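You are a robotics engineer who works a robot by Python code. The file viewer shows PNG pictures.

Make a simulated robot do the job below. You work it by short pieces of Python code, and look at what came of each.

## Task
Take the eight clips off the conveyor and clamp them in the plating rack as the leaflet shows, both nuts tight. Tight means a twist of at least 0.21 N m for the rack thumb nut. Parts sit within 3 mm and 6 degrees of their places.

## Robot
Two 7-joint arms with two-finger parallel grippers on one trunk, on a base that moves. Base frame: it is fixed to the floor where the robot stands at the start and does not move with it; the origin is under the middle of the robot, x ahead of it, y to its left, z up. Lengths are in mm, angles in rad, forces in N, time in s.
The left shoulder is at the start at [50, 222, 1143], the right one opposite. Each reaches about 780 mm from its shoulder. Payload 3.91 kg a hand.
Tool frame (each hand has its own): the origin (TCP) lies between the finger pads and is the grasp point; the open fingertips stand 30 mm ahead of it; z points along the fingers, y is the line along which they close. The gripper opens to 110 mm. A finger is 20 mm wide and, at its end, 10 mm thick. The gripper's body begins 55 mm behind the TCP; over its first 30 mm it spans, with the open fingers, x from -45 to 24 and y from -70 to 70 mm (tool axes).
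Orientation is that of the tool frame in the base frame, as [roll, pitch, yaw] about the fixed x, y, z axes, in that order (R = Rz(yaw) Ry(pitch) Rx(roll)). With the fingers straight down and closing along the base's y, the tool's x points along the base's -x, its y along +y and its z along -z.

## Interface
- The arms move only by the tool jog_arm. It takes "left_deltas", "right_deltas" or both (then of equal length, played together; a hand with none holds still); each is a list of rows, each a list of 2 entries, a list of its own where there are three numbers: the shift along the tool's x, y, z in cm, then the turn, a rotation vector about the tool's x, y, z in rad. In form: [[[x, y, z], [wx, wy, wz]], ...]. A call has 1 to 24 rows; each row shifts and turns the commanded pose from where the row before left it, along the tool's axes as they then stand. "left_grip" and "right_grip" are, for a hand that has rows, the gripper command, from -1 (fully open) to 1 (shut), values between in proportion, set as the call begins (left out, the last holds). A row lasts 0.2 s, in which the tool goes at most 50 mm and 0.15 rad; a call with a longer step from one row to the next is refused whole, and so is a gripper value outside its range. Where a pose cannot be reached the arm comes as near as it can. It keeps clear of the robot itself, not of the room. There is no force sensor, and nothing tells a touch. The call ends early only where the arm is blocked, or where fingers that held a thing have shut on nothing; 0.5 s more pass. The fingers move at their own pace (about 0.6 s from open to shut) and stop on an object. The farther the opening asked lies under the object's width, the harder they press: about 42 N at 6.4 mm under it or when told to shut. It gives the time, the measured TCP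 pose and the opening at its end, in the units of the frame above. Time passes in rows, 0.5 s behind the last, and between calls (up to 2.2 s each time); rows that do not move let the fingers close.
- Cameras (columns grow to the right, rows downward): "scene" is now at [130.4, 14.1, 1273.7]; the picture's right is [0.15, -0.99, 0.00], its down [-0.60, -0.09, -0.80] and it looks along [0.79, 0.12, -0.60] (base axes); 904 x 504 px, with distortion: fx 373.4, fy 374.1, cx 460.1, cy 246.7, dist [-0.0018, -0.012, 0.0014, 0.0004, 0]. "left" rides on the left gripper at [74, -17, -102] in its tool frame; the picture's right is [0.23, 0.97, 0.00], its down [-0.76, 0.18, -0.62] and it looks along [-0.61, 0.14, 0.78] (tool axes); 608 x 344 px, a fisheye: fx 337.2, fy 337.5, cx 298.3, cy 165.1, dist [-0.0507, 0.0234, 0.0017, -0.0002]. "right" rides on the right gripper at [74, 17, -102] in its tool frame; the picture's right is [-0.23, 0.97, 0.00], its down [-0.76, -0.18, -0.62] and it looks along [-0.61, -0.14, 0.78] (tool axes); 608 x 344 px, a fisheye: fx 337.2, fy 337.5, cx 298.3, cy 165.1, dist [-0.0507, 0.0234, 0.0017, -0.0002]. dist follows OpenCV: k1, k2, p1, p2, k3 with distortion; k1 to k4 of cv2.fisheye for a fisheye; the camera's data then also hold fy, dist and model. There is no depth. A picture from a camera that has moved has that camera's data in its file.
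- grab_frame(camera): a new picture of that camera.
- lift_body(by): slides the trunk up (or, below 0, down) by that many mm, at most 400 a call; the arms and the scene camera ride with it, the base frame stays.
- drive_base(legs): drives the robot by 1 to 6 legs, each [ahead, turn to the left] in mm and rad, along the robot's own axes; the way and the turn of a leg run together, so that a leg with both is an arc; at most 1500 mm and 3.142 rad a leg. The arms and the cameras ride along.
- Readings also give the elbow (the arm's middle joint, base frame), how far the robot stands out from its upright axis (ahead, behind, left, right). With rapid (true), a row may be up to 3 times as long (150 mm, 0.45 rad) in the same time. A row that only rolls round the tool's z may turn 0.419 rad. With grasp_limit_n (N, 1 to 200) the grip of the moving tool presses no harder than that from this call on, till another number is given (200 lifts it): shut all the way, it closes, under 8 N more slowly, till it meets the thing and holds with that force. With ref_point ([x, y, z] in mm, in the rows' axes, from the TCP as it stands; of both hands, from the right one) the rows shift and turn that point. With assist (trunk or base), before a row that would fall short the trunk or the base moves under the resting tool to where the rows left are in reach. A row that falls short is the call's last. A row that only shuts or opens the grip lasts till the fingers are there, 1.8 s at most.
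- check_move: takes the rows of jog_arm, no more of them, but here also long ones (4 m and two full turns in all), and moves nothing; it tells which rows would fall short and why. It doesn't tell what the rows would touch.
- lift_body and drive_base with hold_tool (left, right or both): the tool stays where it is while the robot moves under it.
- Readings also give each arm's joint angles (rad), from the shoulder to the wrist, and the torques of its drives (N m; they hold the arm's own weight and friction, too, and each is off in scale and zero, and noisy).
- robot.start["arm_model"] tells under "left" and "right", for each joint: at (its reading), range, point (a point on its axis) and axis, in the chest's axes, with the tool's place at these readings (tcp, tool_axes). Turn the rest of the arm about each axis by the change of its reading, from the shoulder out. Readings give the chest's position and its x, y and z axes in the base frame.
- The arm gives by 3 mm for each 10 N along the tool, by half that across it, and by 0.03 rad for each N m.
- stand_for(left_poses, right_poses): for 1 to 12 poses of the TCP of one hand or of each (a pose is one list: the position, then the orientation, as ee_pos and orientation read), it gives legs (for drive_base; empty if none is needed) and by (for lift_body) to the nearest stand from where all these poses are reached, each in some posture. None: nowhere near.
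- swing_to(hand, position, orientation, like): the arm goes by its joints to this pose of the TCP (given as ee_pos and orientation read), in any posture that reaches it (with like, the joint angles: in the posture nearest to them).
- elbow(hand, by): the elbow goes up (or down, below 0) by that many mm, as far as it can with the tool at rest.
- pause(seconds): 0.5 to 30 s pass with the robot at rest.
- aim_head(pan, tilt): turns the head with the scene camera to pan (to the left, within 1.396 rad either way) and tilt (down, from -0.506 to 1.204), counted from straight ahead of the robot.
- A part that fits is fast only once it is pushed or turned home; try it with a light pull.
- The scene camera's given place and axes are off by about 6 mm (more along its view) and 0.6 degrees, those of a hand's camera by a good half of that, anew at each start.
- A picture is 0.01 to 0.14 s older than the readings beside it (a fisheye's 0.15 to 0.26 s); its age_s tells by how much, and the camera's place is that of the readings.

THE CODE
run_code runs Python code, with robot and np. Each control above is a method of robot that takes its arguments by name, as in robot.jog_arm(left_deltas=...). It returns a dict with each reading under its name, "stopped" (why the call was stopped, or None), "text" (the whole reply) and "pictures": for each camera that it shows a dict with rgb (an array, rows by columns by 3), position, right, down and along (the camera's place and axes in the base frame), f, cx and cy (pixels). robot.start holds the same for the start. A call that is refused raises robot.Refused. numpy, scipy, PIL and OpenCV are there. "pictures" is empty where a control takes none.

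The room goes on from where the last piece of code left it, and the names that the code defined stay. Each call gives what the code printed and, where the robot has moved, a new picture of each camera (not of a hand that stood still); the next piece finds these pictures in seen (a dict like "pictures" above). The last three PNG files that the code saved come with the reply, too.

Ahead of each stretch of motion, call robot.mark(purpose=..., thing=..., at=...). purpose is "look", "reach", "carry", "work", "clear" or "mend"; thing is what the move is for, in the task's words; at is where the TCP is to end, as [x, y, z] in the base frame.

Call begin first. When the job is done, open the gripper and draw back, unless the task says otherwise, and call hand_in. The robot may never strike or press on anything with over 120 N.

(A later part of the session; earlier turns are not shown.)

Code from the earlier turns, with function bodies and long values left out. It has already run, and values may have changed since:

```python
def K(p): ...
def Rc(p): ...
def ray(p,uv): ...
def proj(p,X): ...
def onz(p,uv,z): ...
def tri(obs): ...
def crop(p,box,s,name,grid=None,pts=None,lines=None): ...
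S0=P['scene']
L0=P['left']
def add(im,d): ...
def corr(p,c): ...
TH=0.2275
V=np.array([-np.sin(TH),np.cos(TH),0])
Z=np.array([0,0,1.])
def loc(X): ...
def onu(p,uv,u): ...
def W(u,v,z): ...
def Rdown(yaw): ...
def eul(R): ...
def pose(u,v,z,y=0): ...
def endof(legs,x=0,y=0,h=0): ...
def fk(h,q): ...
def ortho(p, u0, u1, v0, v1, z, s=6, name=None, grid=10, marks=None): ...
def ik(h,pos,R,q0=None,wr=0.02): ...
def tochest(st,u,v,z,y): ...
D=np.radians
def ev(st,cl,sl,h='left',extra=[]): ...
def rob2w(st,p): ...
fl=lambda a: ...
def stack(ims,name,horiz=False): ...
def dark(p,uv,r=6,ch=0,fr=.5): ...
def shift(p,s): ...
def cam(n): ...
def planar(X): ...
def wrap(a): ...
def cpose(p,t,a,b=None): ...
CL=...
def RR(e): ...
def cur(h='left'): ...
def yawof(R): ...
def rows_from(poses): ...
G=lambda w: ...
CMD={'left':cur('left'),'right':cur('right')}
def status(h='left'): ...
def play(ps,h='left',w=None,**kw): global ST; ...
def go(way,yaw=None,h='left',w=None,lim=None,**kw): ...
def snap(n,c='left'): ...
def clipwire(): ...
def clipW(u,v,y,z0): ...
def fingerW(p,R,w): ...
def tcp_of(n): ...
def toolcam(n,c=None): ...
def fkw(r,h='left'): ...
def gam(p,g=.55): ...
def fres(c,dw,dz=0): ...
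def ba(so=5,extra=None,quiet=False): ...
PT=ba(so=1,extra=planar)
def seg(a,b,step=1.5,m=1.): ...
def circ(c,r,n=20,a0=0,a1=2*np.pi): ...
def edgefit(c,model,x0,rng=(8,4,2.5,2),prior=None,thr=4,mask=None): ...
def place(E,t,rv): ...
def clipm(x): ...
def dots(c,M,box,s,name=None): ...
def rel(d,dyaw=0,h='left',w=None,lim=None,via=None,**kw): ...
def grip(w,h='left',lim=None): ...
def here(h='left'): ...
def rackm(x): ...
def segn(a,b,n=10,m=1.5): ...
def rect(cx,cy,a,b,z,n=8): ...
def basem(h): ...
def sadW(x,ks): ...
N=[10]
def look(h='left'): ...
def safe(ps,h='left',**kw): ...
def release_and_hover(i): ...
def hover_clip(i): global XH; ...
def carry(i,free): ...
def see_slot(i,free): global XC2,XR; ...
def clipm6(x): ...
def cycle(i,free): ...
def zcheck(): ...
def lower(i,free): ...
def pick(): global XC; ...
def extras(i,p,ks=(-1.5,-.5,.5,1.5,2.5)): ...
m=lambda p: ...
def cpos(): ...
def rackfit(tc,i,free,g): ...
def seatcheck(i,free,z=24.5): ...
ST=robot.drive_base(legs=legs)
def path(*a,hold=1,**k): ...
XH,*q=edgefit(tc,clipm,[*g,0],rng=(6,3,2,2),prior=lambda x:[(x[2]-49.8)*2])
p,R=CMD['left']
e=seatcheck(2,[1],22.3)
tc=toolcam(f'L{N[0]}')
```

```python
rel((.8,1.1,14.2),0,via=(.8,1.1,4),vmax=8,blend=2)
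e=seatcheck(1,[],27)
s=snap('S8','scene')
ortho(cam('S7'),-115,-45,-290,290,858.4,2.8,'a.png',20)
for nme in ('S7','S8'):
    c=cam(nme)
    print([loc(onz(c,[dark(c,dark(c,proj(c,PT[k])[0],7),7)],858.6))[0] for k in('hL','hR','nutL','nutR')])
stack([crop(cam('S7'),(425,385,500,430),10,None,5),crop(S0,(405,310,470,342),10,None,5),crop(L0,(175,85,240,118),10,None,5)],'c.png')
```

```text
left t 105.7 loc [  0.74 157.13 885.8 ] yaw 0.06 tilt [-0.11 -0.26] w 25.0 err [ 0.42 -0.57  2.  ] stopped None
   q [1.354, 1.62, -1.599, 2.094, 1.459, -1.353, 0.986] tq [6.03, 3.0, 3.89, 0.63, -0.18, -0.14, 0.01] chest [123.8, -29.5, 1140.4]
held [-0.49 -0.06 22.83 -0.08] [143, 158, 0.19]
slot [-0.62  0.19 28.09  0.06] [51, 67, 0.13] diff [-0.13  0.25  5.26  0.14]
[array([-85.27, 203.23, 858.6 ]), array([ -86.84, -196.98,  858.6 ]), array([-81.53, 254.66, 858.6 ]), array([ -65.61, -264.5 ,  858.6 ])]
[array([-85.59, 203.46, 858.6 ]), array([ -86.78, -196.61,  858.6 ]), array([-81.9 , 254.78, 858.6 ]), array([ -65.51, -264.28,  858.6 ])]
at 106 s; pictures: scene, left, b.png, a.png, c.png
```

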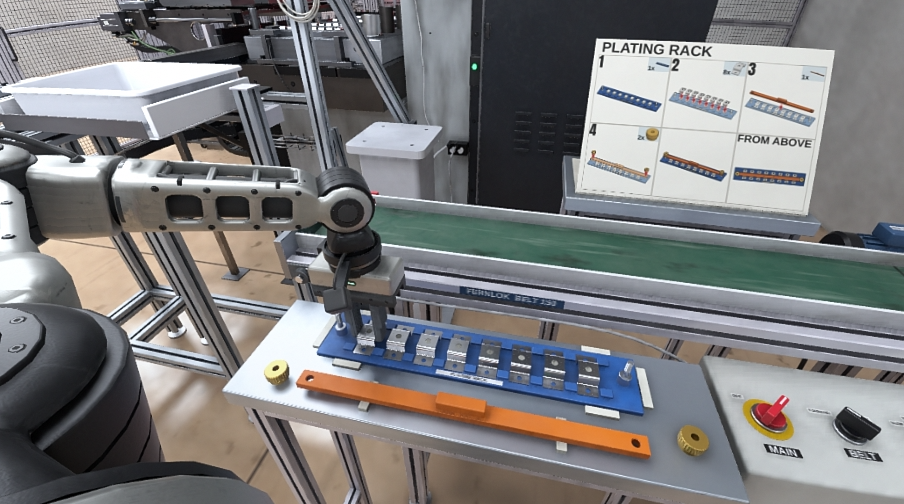

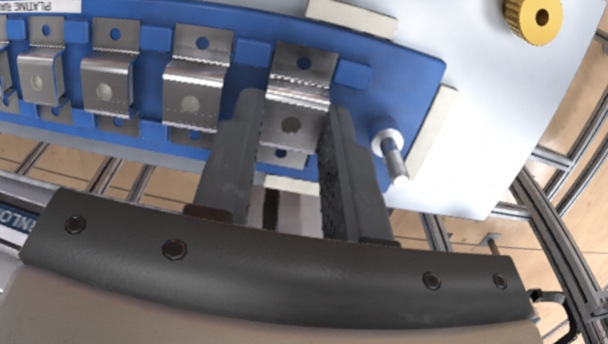

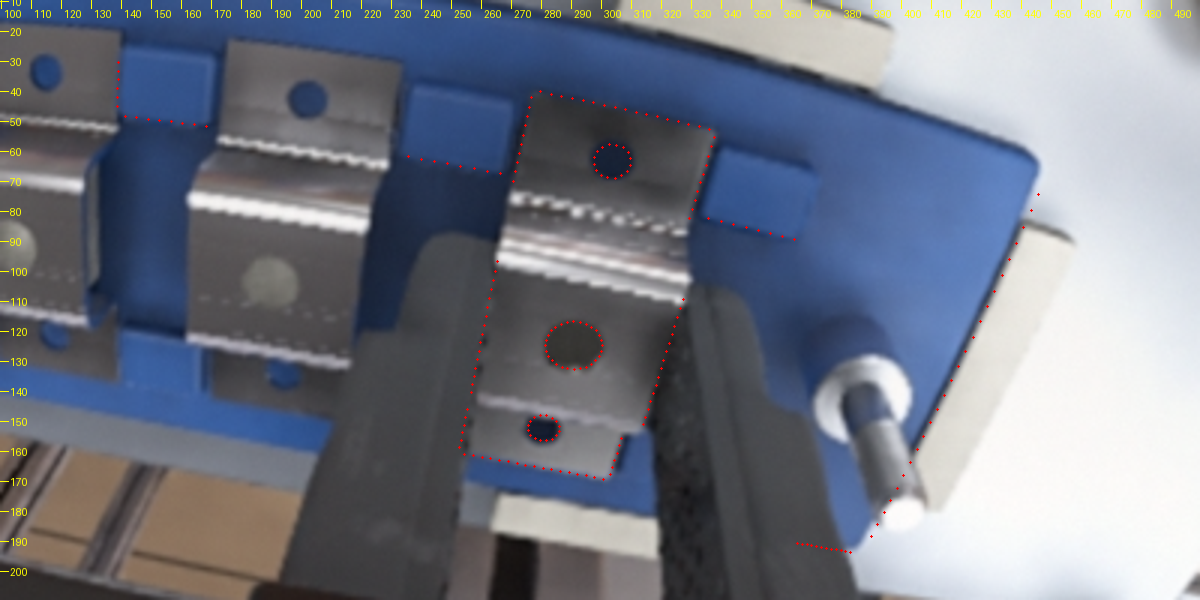

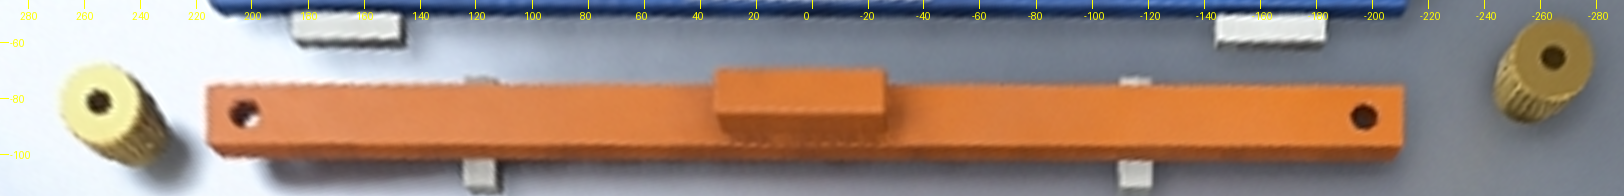

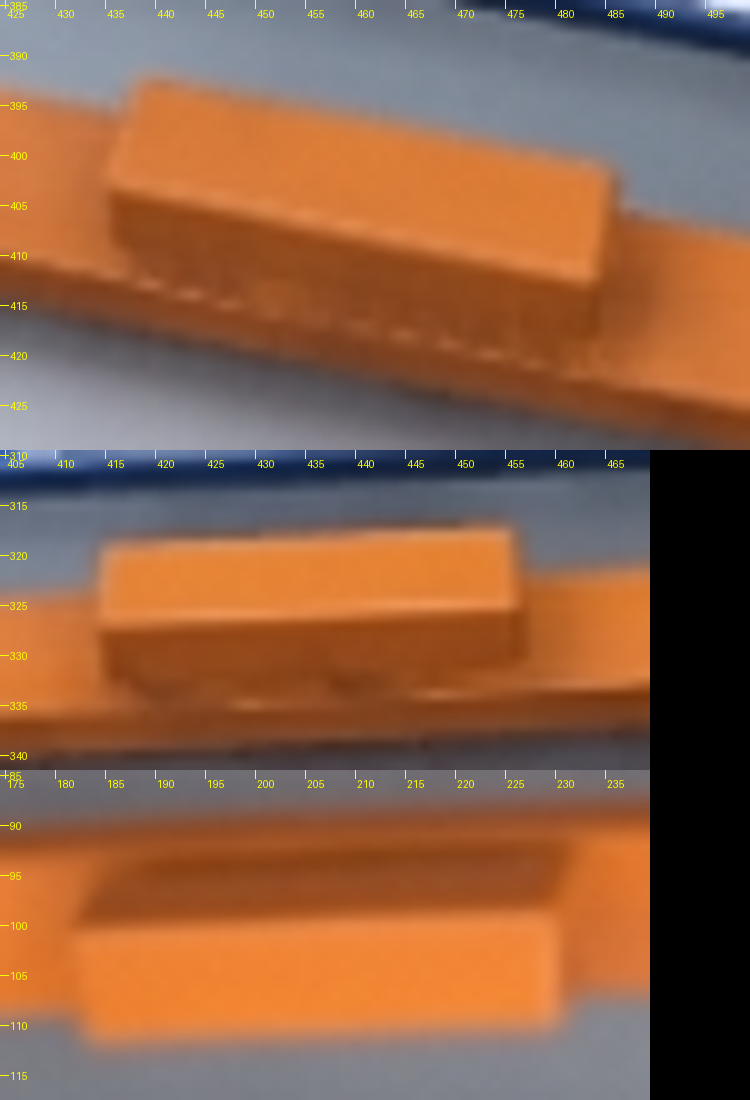

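```python
H=np.array([loc(tri([(cam('S7'),a),(cam('S0'),b),(cam('L0'),c)])[0]) for a,b,c in zip([(434.8,403),(438.3,391.5),(486,401),(484.3,412.8)],[(414.2,327.2),(414.5,318.7),(455.7,316.9),(456.5,325.3)],[(229.8,98.5),(230.7,110),(182.8,112.2),(182,100.5)])]);print(H,H.mean(0))
a=here();robot.mark(purpose='clear',thing='clip',at=fl(W(a[0],a[1],925)))
grip(34)
ps=path(*CMD['left'],[W(a[0],a[1],950),W(-88.5,2.7,945),W(-88.5,2.7,921)],Rdown(TH-.002),blend=25,vmax=40)
print(robot.check_move(left_deltas=rows_from(ps))['text'])
k=next(i for i,(p,R) in enumerate(ps) if p[2]>920);print(k,len(ps),ps[k][0][2])
play(ps[:k+1])
robot.mark(purpose='reach',thing='clamp bar',at=fl(W(-88.5,2.7,891)))
play(ps[k:],w=72)
n,tc=look();crop(tc,(0,0,608,240),2.6,'a.png',20)
```

```text
[[-92.78  32.72 871.12]
 [-78.06  32.48 872.29]
 [-78.35 -26.41 872.89]
 [-91.65 -26.49 869.4 ]] [-85.21   3.07 871.42]
left t 106.2 loc [  0.81 158.35 883.2 ] yaw 0.06 tilt [-0.11 -0.26] w 33.9 err [ 0.5   0.65 -0.6 ] stopped None
   q [1.353, 1.623, -1.6, 2.094, 1.457, -1.349, 0.984] tq [6.95, 2.4, 4.12, 0.9, 0.08, 0.03, -0.05] chest [123.9, -29.3, 1140.3]
every row is in reach
3 11 948.0450439325982
left t 107.3 loc [ -5.31 145.19 949.3 ] yaw -0.05 tilt [-0.   -0.26] w 33.9 err [ 1.43 -0.19  1.25] stopped None
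   q [1.442, 1.625, -1.454, 2.154, 1.571, -1.553, 1.028] tq [6.51, 1.28, 4.04, -0.02, 0.11, 0.09, -0.1] chest [123.9, -29.2, 1140.3]
left t 109.0 loc [-89.4    2.79 922.3 ] yaw 0.06 tilt [ 0.   -0.15] w 71.9 err [-0.9   0.09  1.3 ] stopped None
   q [1.464, 1.168, -1.587, 2.361, 1.461, -1.518, 1.696] tq [10.35, 1.26, 3.63, 1.52, -0.05, 0.2, -0.15] chest [122.5, -31.0, 1143.1]
at 109 s; pictures: scene, left, a.png
```

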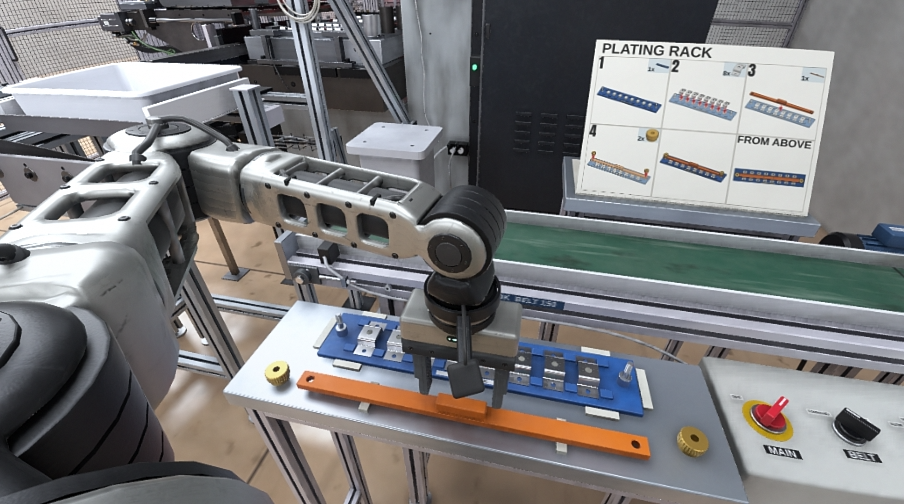

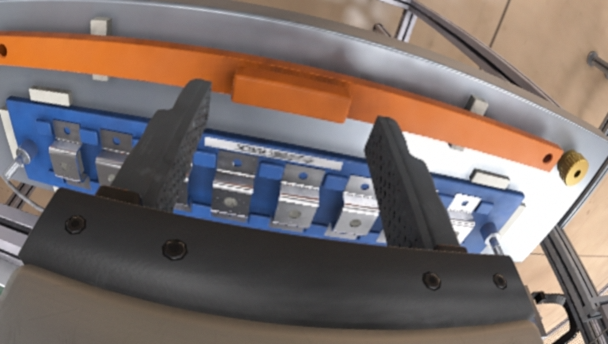

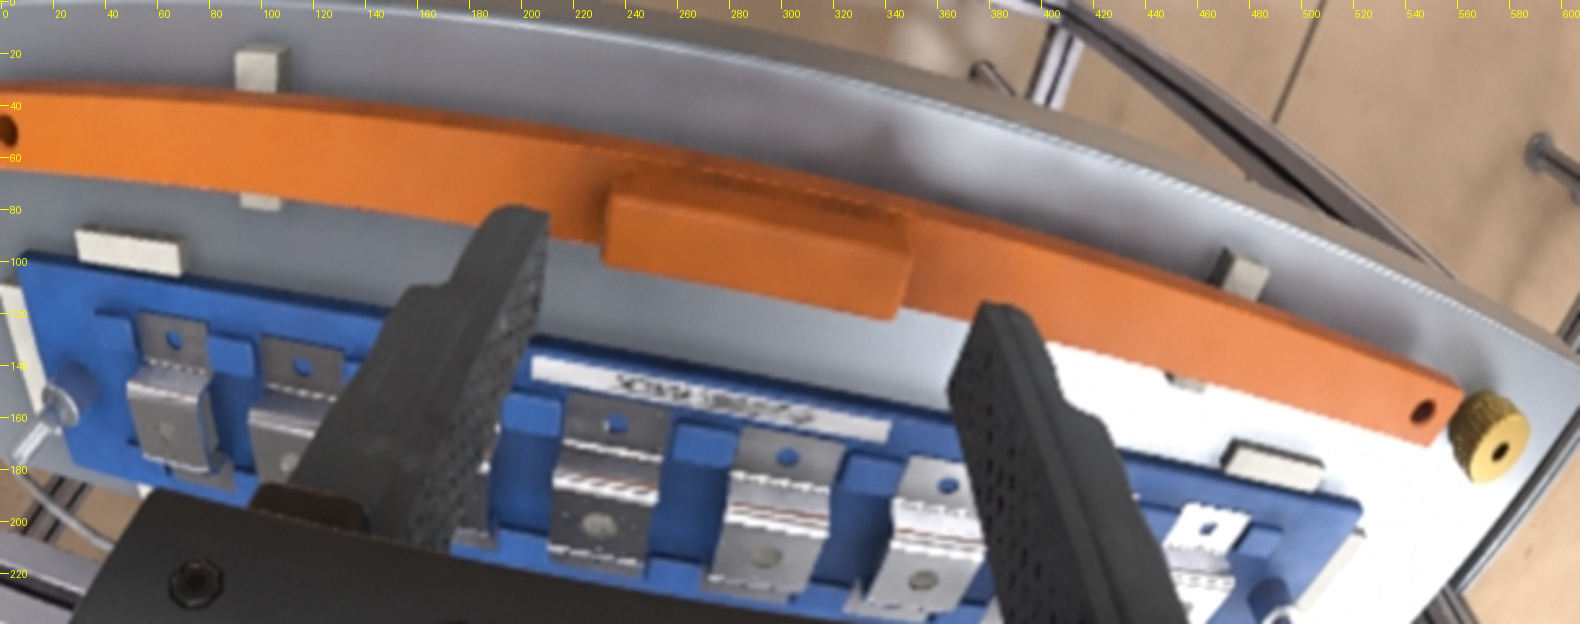

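```python
def barE(p,gap=(-75,-40,35,75)):
    hw,th,hh,ha,hb,hl,hr=p
    return np.vstack([segn((-hw,-190,0),(-hw,gap[0],0),20),segn((-hw,gap[3],0),(-hw,210,0),22),segn((hw,-190,th),(hw,210,th),50),segn((hw,-190,0),(hw,210,0),50),
      segn((-ha,-hb,-hh),(-ha,hb,-hh),14),segn((ha,-hb,-hh),(ha,hb,-hh),14),segn((-ha,hb,-hh),(ha,hb,-hh),6),segn((-ha,-hb,-hh),(ha,-hb,-hh),6),
      circ((0,200,0),hr,20),circ((0,-200,0),hr,20),segn((-hw,hl,0),(hw,hl,0),8)])
pb0=np.array([11,10,13,7.5,30,213,4.5])
def P6(E,x): return place(E,x[:3],np.array([x[4],x[5],x[3]])/57.296)
m=lambda x:P6(barE(x[6:]),x)
print(onz(tc,[dark(tc,(547,158),8),(2,50)],63))
xb,*q=edgefit(tc,m,np.r_[-1,0,63,0,0,0,pb0],rng=(3,2,1.5,1.5),prior=lambda x:np.r_[(x[6:]-pb0)*.2,x[5]*5,x[4]],thr=2);print(xb,q)
dots(tc,m(xb),(0,0,608,240),2.6,'a.png');NB=n
```

```text
[[  -2.08  199.97   63.  ]
 [  -1.37 -198.37   63.  ]]
[ -2.33  -0.03  63.76   0.    -0.24   0.    10.8    9.44  13.2    7.69  29.7  214.04   4.57] [223, 230, 0.07]
at 109 s; pictures: a.png
```

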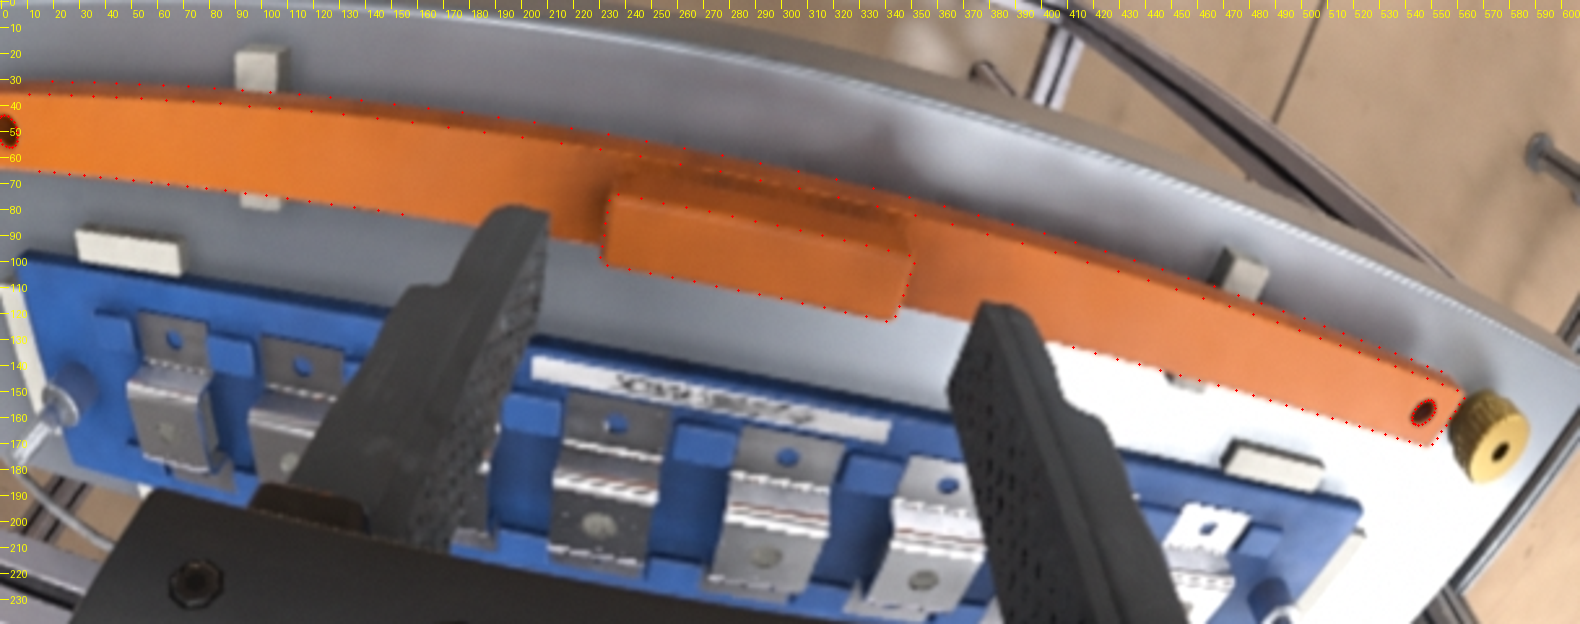

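```python
PB=xb[6:].copy();BE=barE(PB,gap=(-60,0,0,55))
rel((-2.3,0,31.3),0,vmax=14,hold=0)
grip(0,lim=45)
def barfit(tc,g): return edgefit(tc,lambda x:P6(BE,x),g,rng=(4,2,1.5,1.5),prior=lambda x:[x[5]*1,x[4]*.5],thr=2)
n,tc=look();XB,*q=barfit(tc,[0,0,32.4,0,-.24,0]);print(XB,q)
assert 55<ST['left_width']<61
a=here();robot.mark(purpose='carry',thing='clamp bar',at=fl(W(.9,2.7,903)))
t=(0.9+XB[0],2.7-XB[1])
safe(path(*CMD['left'],[W(a[0],a[1],a[2]+58),W(*t,a[2]+58),W(*t,a[2]+45)],CMD['left'][1],blend=22,vmax=24))
n,tc=look();XB,*q=barfit(tc,XB);print(XB,q)
dots(tc,P6(BE,XB),(0,0,608,240),2.6,'a.png')
s=snap('S9','scene');stack([crop(s,(300,280,400,360),7.5,None,10),crop(s,(580,325,680,405),7.5,None,10)],'b.png',True)
```

```text
left t 110.1 loc [-84.94   2.99 892.2 ] yaw -0.05 tilt [-0.   -0.26] w 71.9 err [1.26 0.29 2.5 ] stopped None
   q [1.389, 1.159, -1.628, 2.33, 1.363, -1.456, 1.684] tq [11.17, 1.46, 3.56, 2.0, 0.05, 0.12, -0.05] chest [122.4, -30.9, 1143.1]
left t 111.0 loc [-85.1    2.72 892.2 ] yaw 0.06 tilt [ 0.   -0.26] w 59.9 err [1.1  0.02 2.5 ] stopped None
   q [1.389, 1.157, -1.628, 2.33, 1.363, -1.457, 1.686] tq [11.15, 1.3, 3.55, 1.86, 0.01, 0.08, -0.09] chest [122.4, -30.9, 1143.1]
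[ 1.23 -0.26 32.94 -0.06 -0.35 -0.23] [194, 230, 0.11]
left t 113.1 loc [  1.17   3.38 935.8 ] yaw -0.05 tilt [-0.   -0.26] w 59.9 err [-0.96  0.41  1.1 ] stopped None
   q [1.525, 1.14, -1.569, 2.04, 1.536, -1.541, 1.401] tq [14.07, 0.76, 4.86, 0.71, -0.03, 0.17, -0.12] chest [124.4, -29.7, 1140.9]
[ 1.31 -0.21 32.76 -0.06 -0.4   0.1 ] [196, 230, 0.13]
at 113 s; pictures: scene, left, a.png, b.png
```

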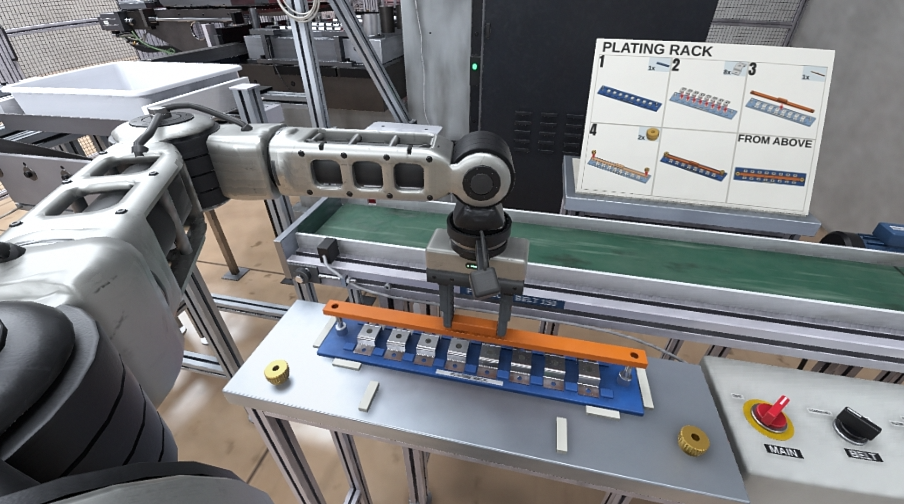

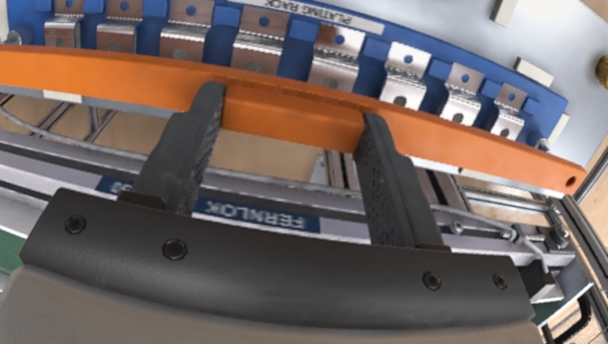

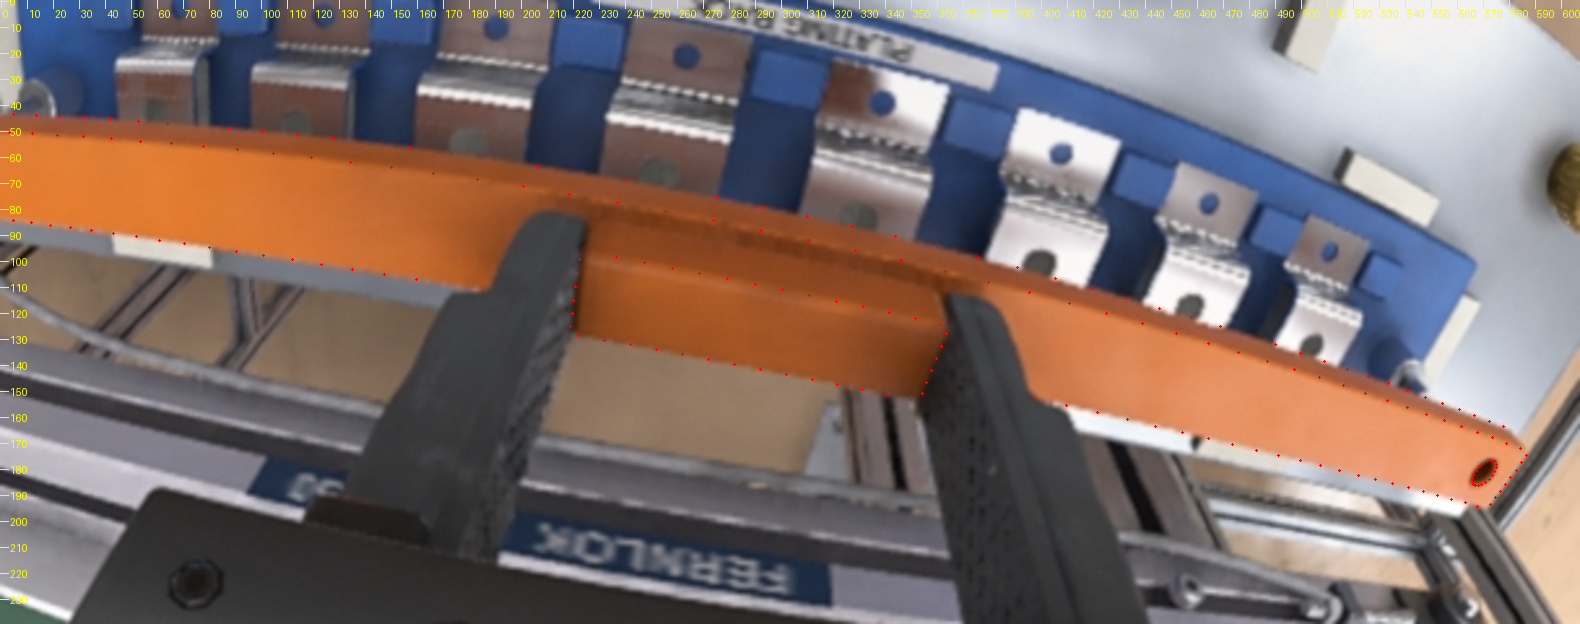

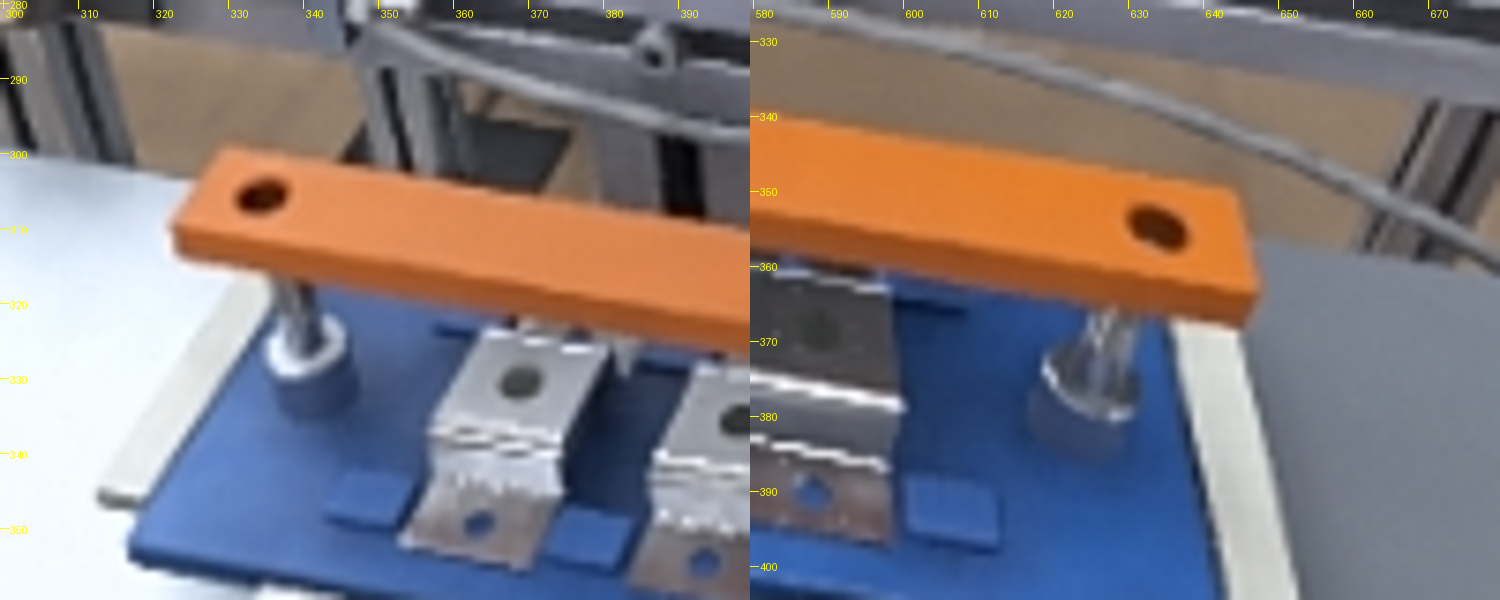

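```python
RE=np.vstack([np.vstack([circ((24,y,8.8),2.6,14),segn((32,y-13,9.2),(32,y+13,9.2),8),segn((22,y-13,9),(32,y-13,9),4),segn((22,y+13,9),(32,y+13,9),4)]) for y in 44*(np.arange(8)-3.5)])
def rack6(tc,g): return edgefit(tc,lambda x:P6(RE,x),g,rng=(4,2,1.5,1.5),prior=lambda x:[x[5]*30,(x[4]+.26)*1],thr=3)
XR,*q=rack6(tc,[0,0,78,0,-.26,0]);print('rack',XR,q)
for y in(200,-200):
    h=P6(np.array([[0,y,9.5,1,0,0.]]),XB)[0,:3];t=P6(np.array([[0,y,-27,1,0,0.]]),XR)[0,:3];print(y,'hole',h,'tip',t,t-h)
def studE(y,r=7.2): return np.vstack([circ((0,y,-3.3),r,30),circ((0,y,9.8),r,30),circ((0,y,-27),3,14)])
a=dots(tc,P6(np.vstack([RE,studE(200),studE(-200)]),XR),(0,0,200,70),7);b=dots(tc,P6(np.vstack([RE,studE(200),studE(-200)]),XR),(408,55,608,175),7);stack([a,b],'a.png')
c=cam('S9')
for uv in((334.5,305.6),(633.8,354.8)):print('hole',loc(onz(c,[dark(c,uv,7)],903)))
def cm(v): return lambda x:place(np.vstack([circ((0,0,0),7.2,24,2.0,4.3),circ((0,0,-13),7.2,12,2.2,4.1)]),W(x[0],x[1],861.3),[0,0,TH])
ims=[]
for v,box in((203,(315,295,365,345)),(-197,(600,345,650,395))):
    x,*q=edgefit(c,cm(v),[2.5,v],rng=(2,1.5,1.5));print('collar',x,q);ims.append(dots(c,cm(v)(x),box,14))
stack(ims,'b.png',True)
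```

```text
rack [-0.34 -0.17 79.63 -0.19 -0.54  0.  ] [169, 240, 0.22]
200 hole [  1.52 199.85  40.87] tip [  0.32 199.57  50.73] [-1.2  -0.28  9.86]
-200 hole [   1.12 -200.14   43.65] tip [  -1.   -200.41   54.53] [-2.13 -0.27 10.88]
hole [[  1.56 203.67 903.  ]]
hole [[   0.77 -197.2   903.  ]]
collar [  2.48 203.28] [36, 36, 0.1]
collar [   1.03 -197.41] [36, 36, 0.15]
at 113 s; pictures: a.png, b.png
```

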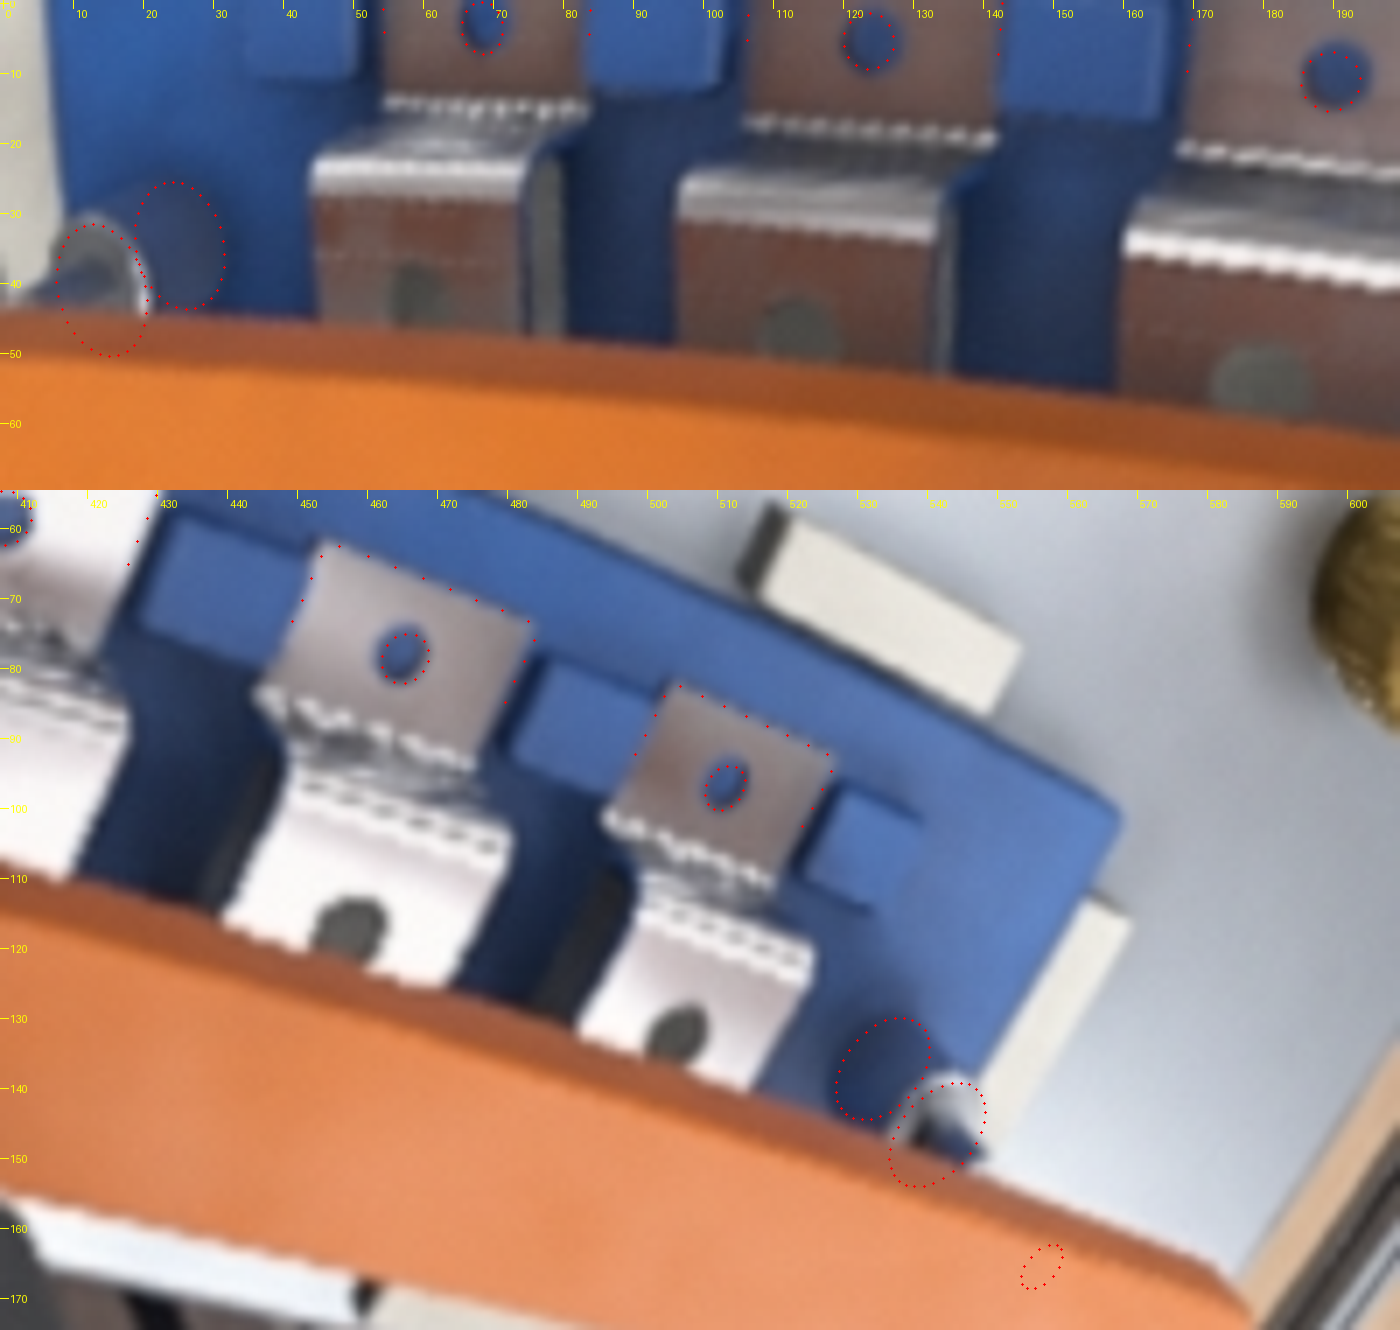

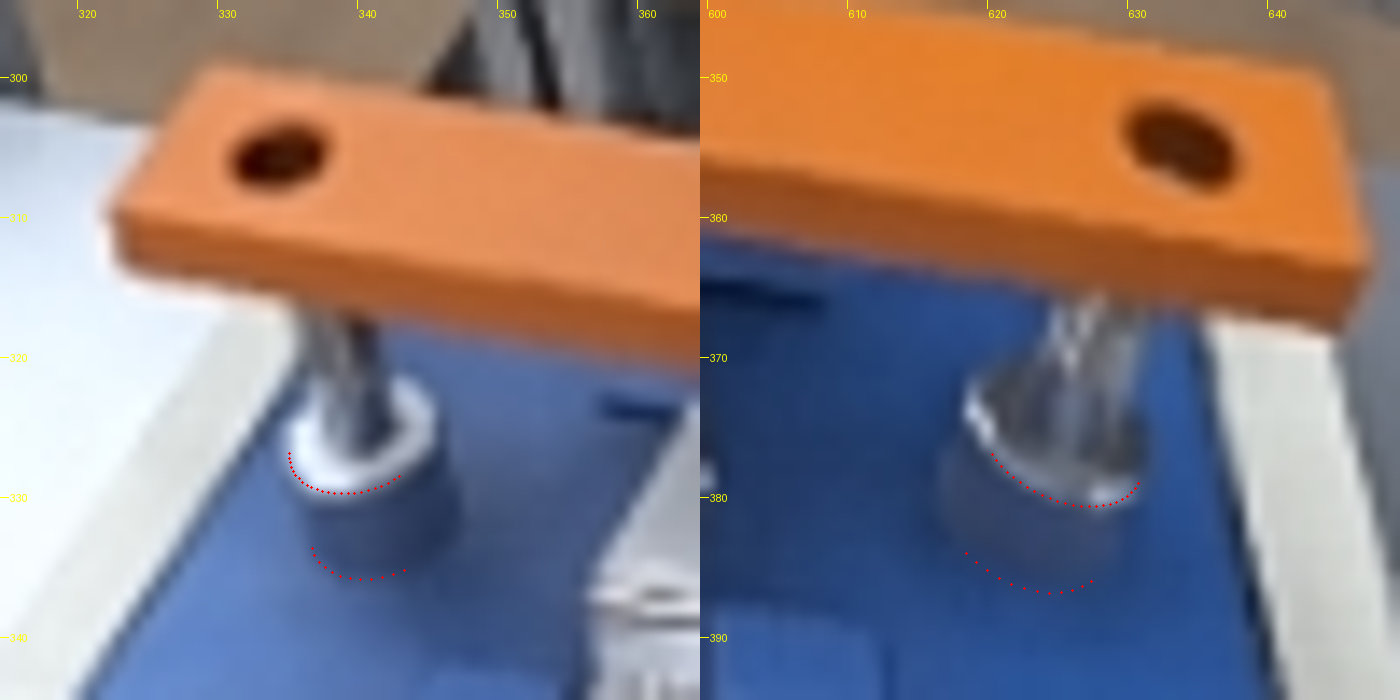

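```python
rel((-1.3,-.2,15),0,via=(-1.3,-.2,3),vmax=5,blend=2)
def barcheck(zg):
    global XB,XR
    n,tc=look();XB,*q=barfit(tc,XB);print('bar',XB,q)
    XR,*q=rack6(tc,[1,0,zg,XR[3],XR[4],0]);print('rack',XR,q,'gap',XR[2]-3.5-XB[2]-9.6)
    dots(tc,np.vstack([P6(BE,XB),P6(RE,XR)]),(0,0,608,240),2.6,'a.png')
    s=snap('St','scene');stack([crop(s,(300,280,400,360),7.5,None,10),crop(s,(580,325,680,405),7.5,None,10)],'b.png',True)
barcheck(64.5)
```

```text
left t 114.4 loc [  5.     3.51 921.1 ] yaw -0.05 tilt [-0.   -0.26] w 59.9 err [1.57 0.76 1.4 ] stopped None
   q [1.494, 1.134, -1.585, 2.026, 1.504, -1.508, 1.395] tq [14.39, 1.16, 5.02, 0.92, -0.08, 0.12, -0.05] chest [124.4, -29.7, 1140.9]
bar [ 1.51 -0.28 32.37  0.07 -0.14 -0.07] [185, 230, 0.12]
rack [ 2.04 -0.35 62.91 -0.11 -0.46  0.  ] [181, 240, 0.25] gap 17.444400841885823
at 114 s; pictures: scene, left, a.png, b.png
```

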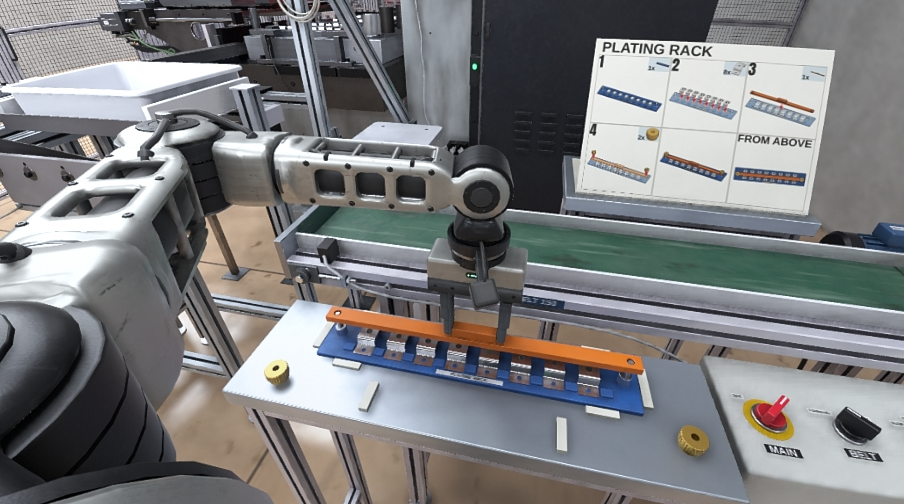

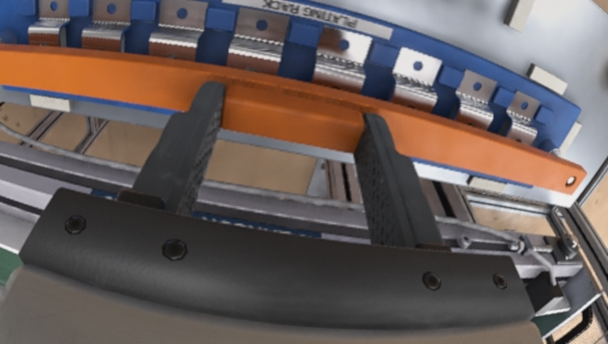

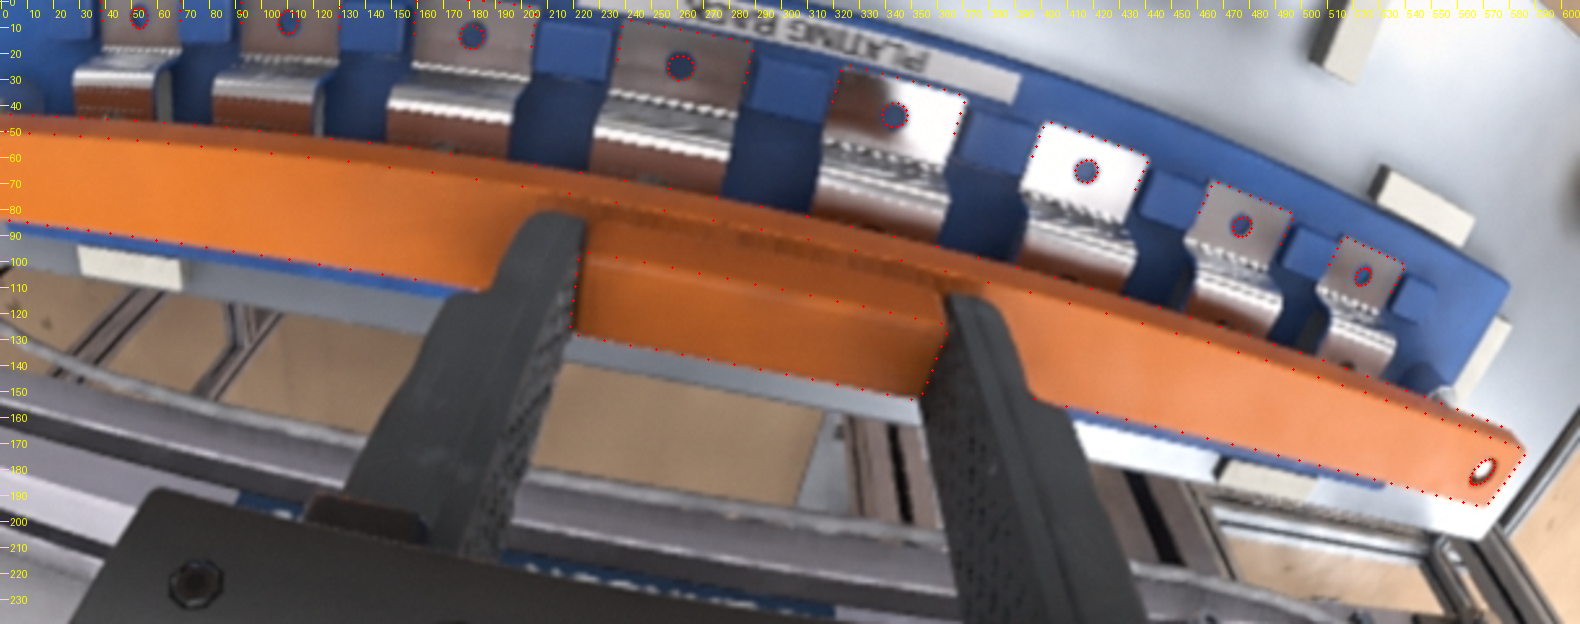

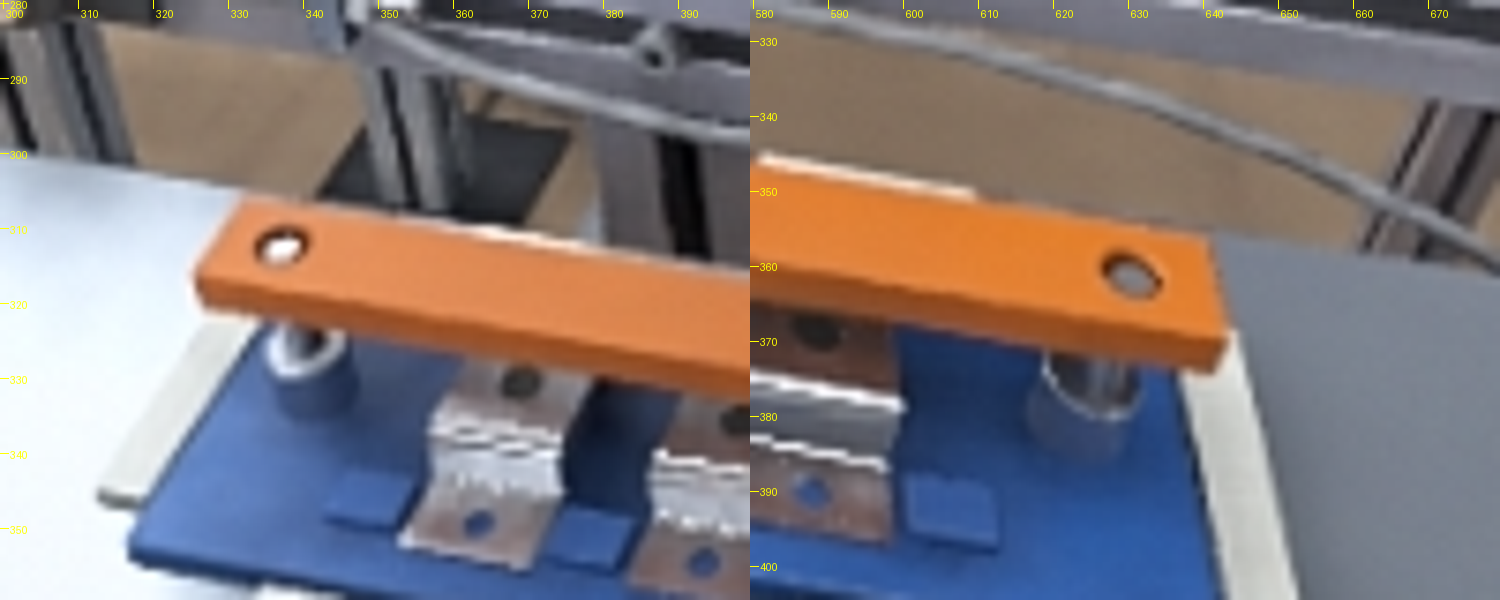

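```python
rel((0.4,0,17.5),0,vmax=7)
barcheck(45.5)
c=cam('St');stack([crop(c,(255,350,300,395),16,None,5),crop(c,(668,418,718,463),16,None,5)],'c.png',True)
```

```text
left t 115.5 loc [  3.23   3.41 904.4 ] yaw -0.05 tilt [-0.   -0.26] w 59.9 err [0.2  0.65 2.2 ] stopped None
   q [1.459, 1.131, -1.599, 2.021, 1.471, -1.473, 1.395] tq [13.44, 1.6, 4.26, 0.47, 0.01, 0.11, -0.12] chest [124.1, -29.8, 1141.0]
bar [ 1.73 -0.31 31.98  0.13 -0.04 -0.19] [184, 230, 0.14]
rack [ 2.   -0.4  46.07 -0.07 -0.5  -0.  ] [180, 240, 0.26] gap 0.9858645636026058
at 116 s; pictures: scene, left, a.png, b.png, c.png
```

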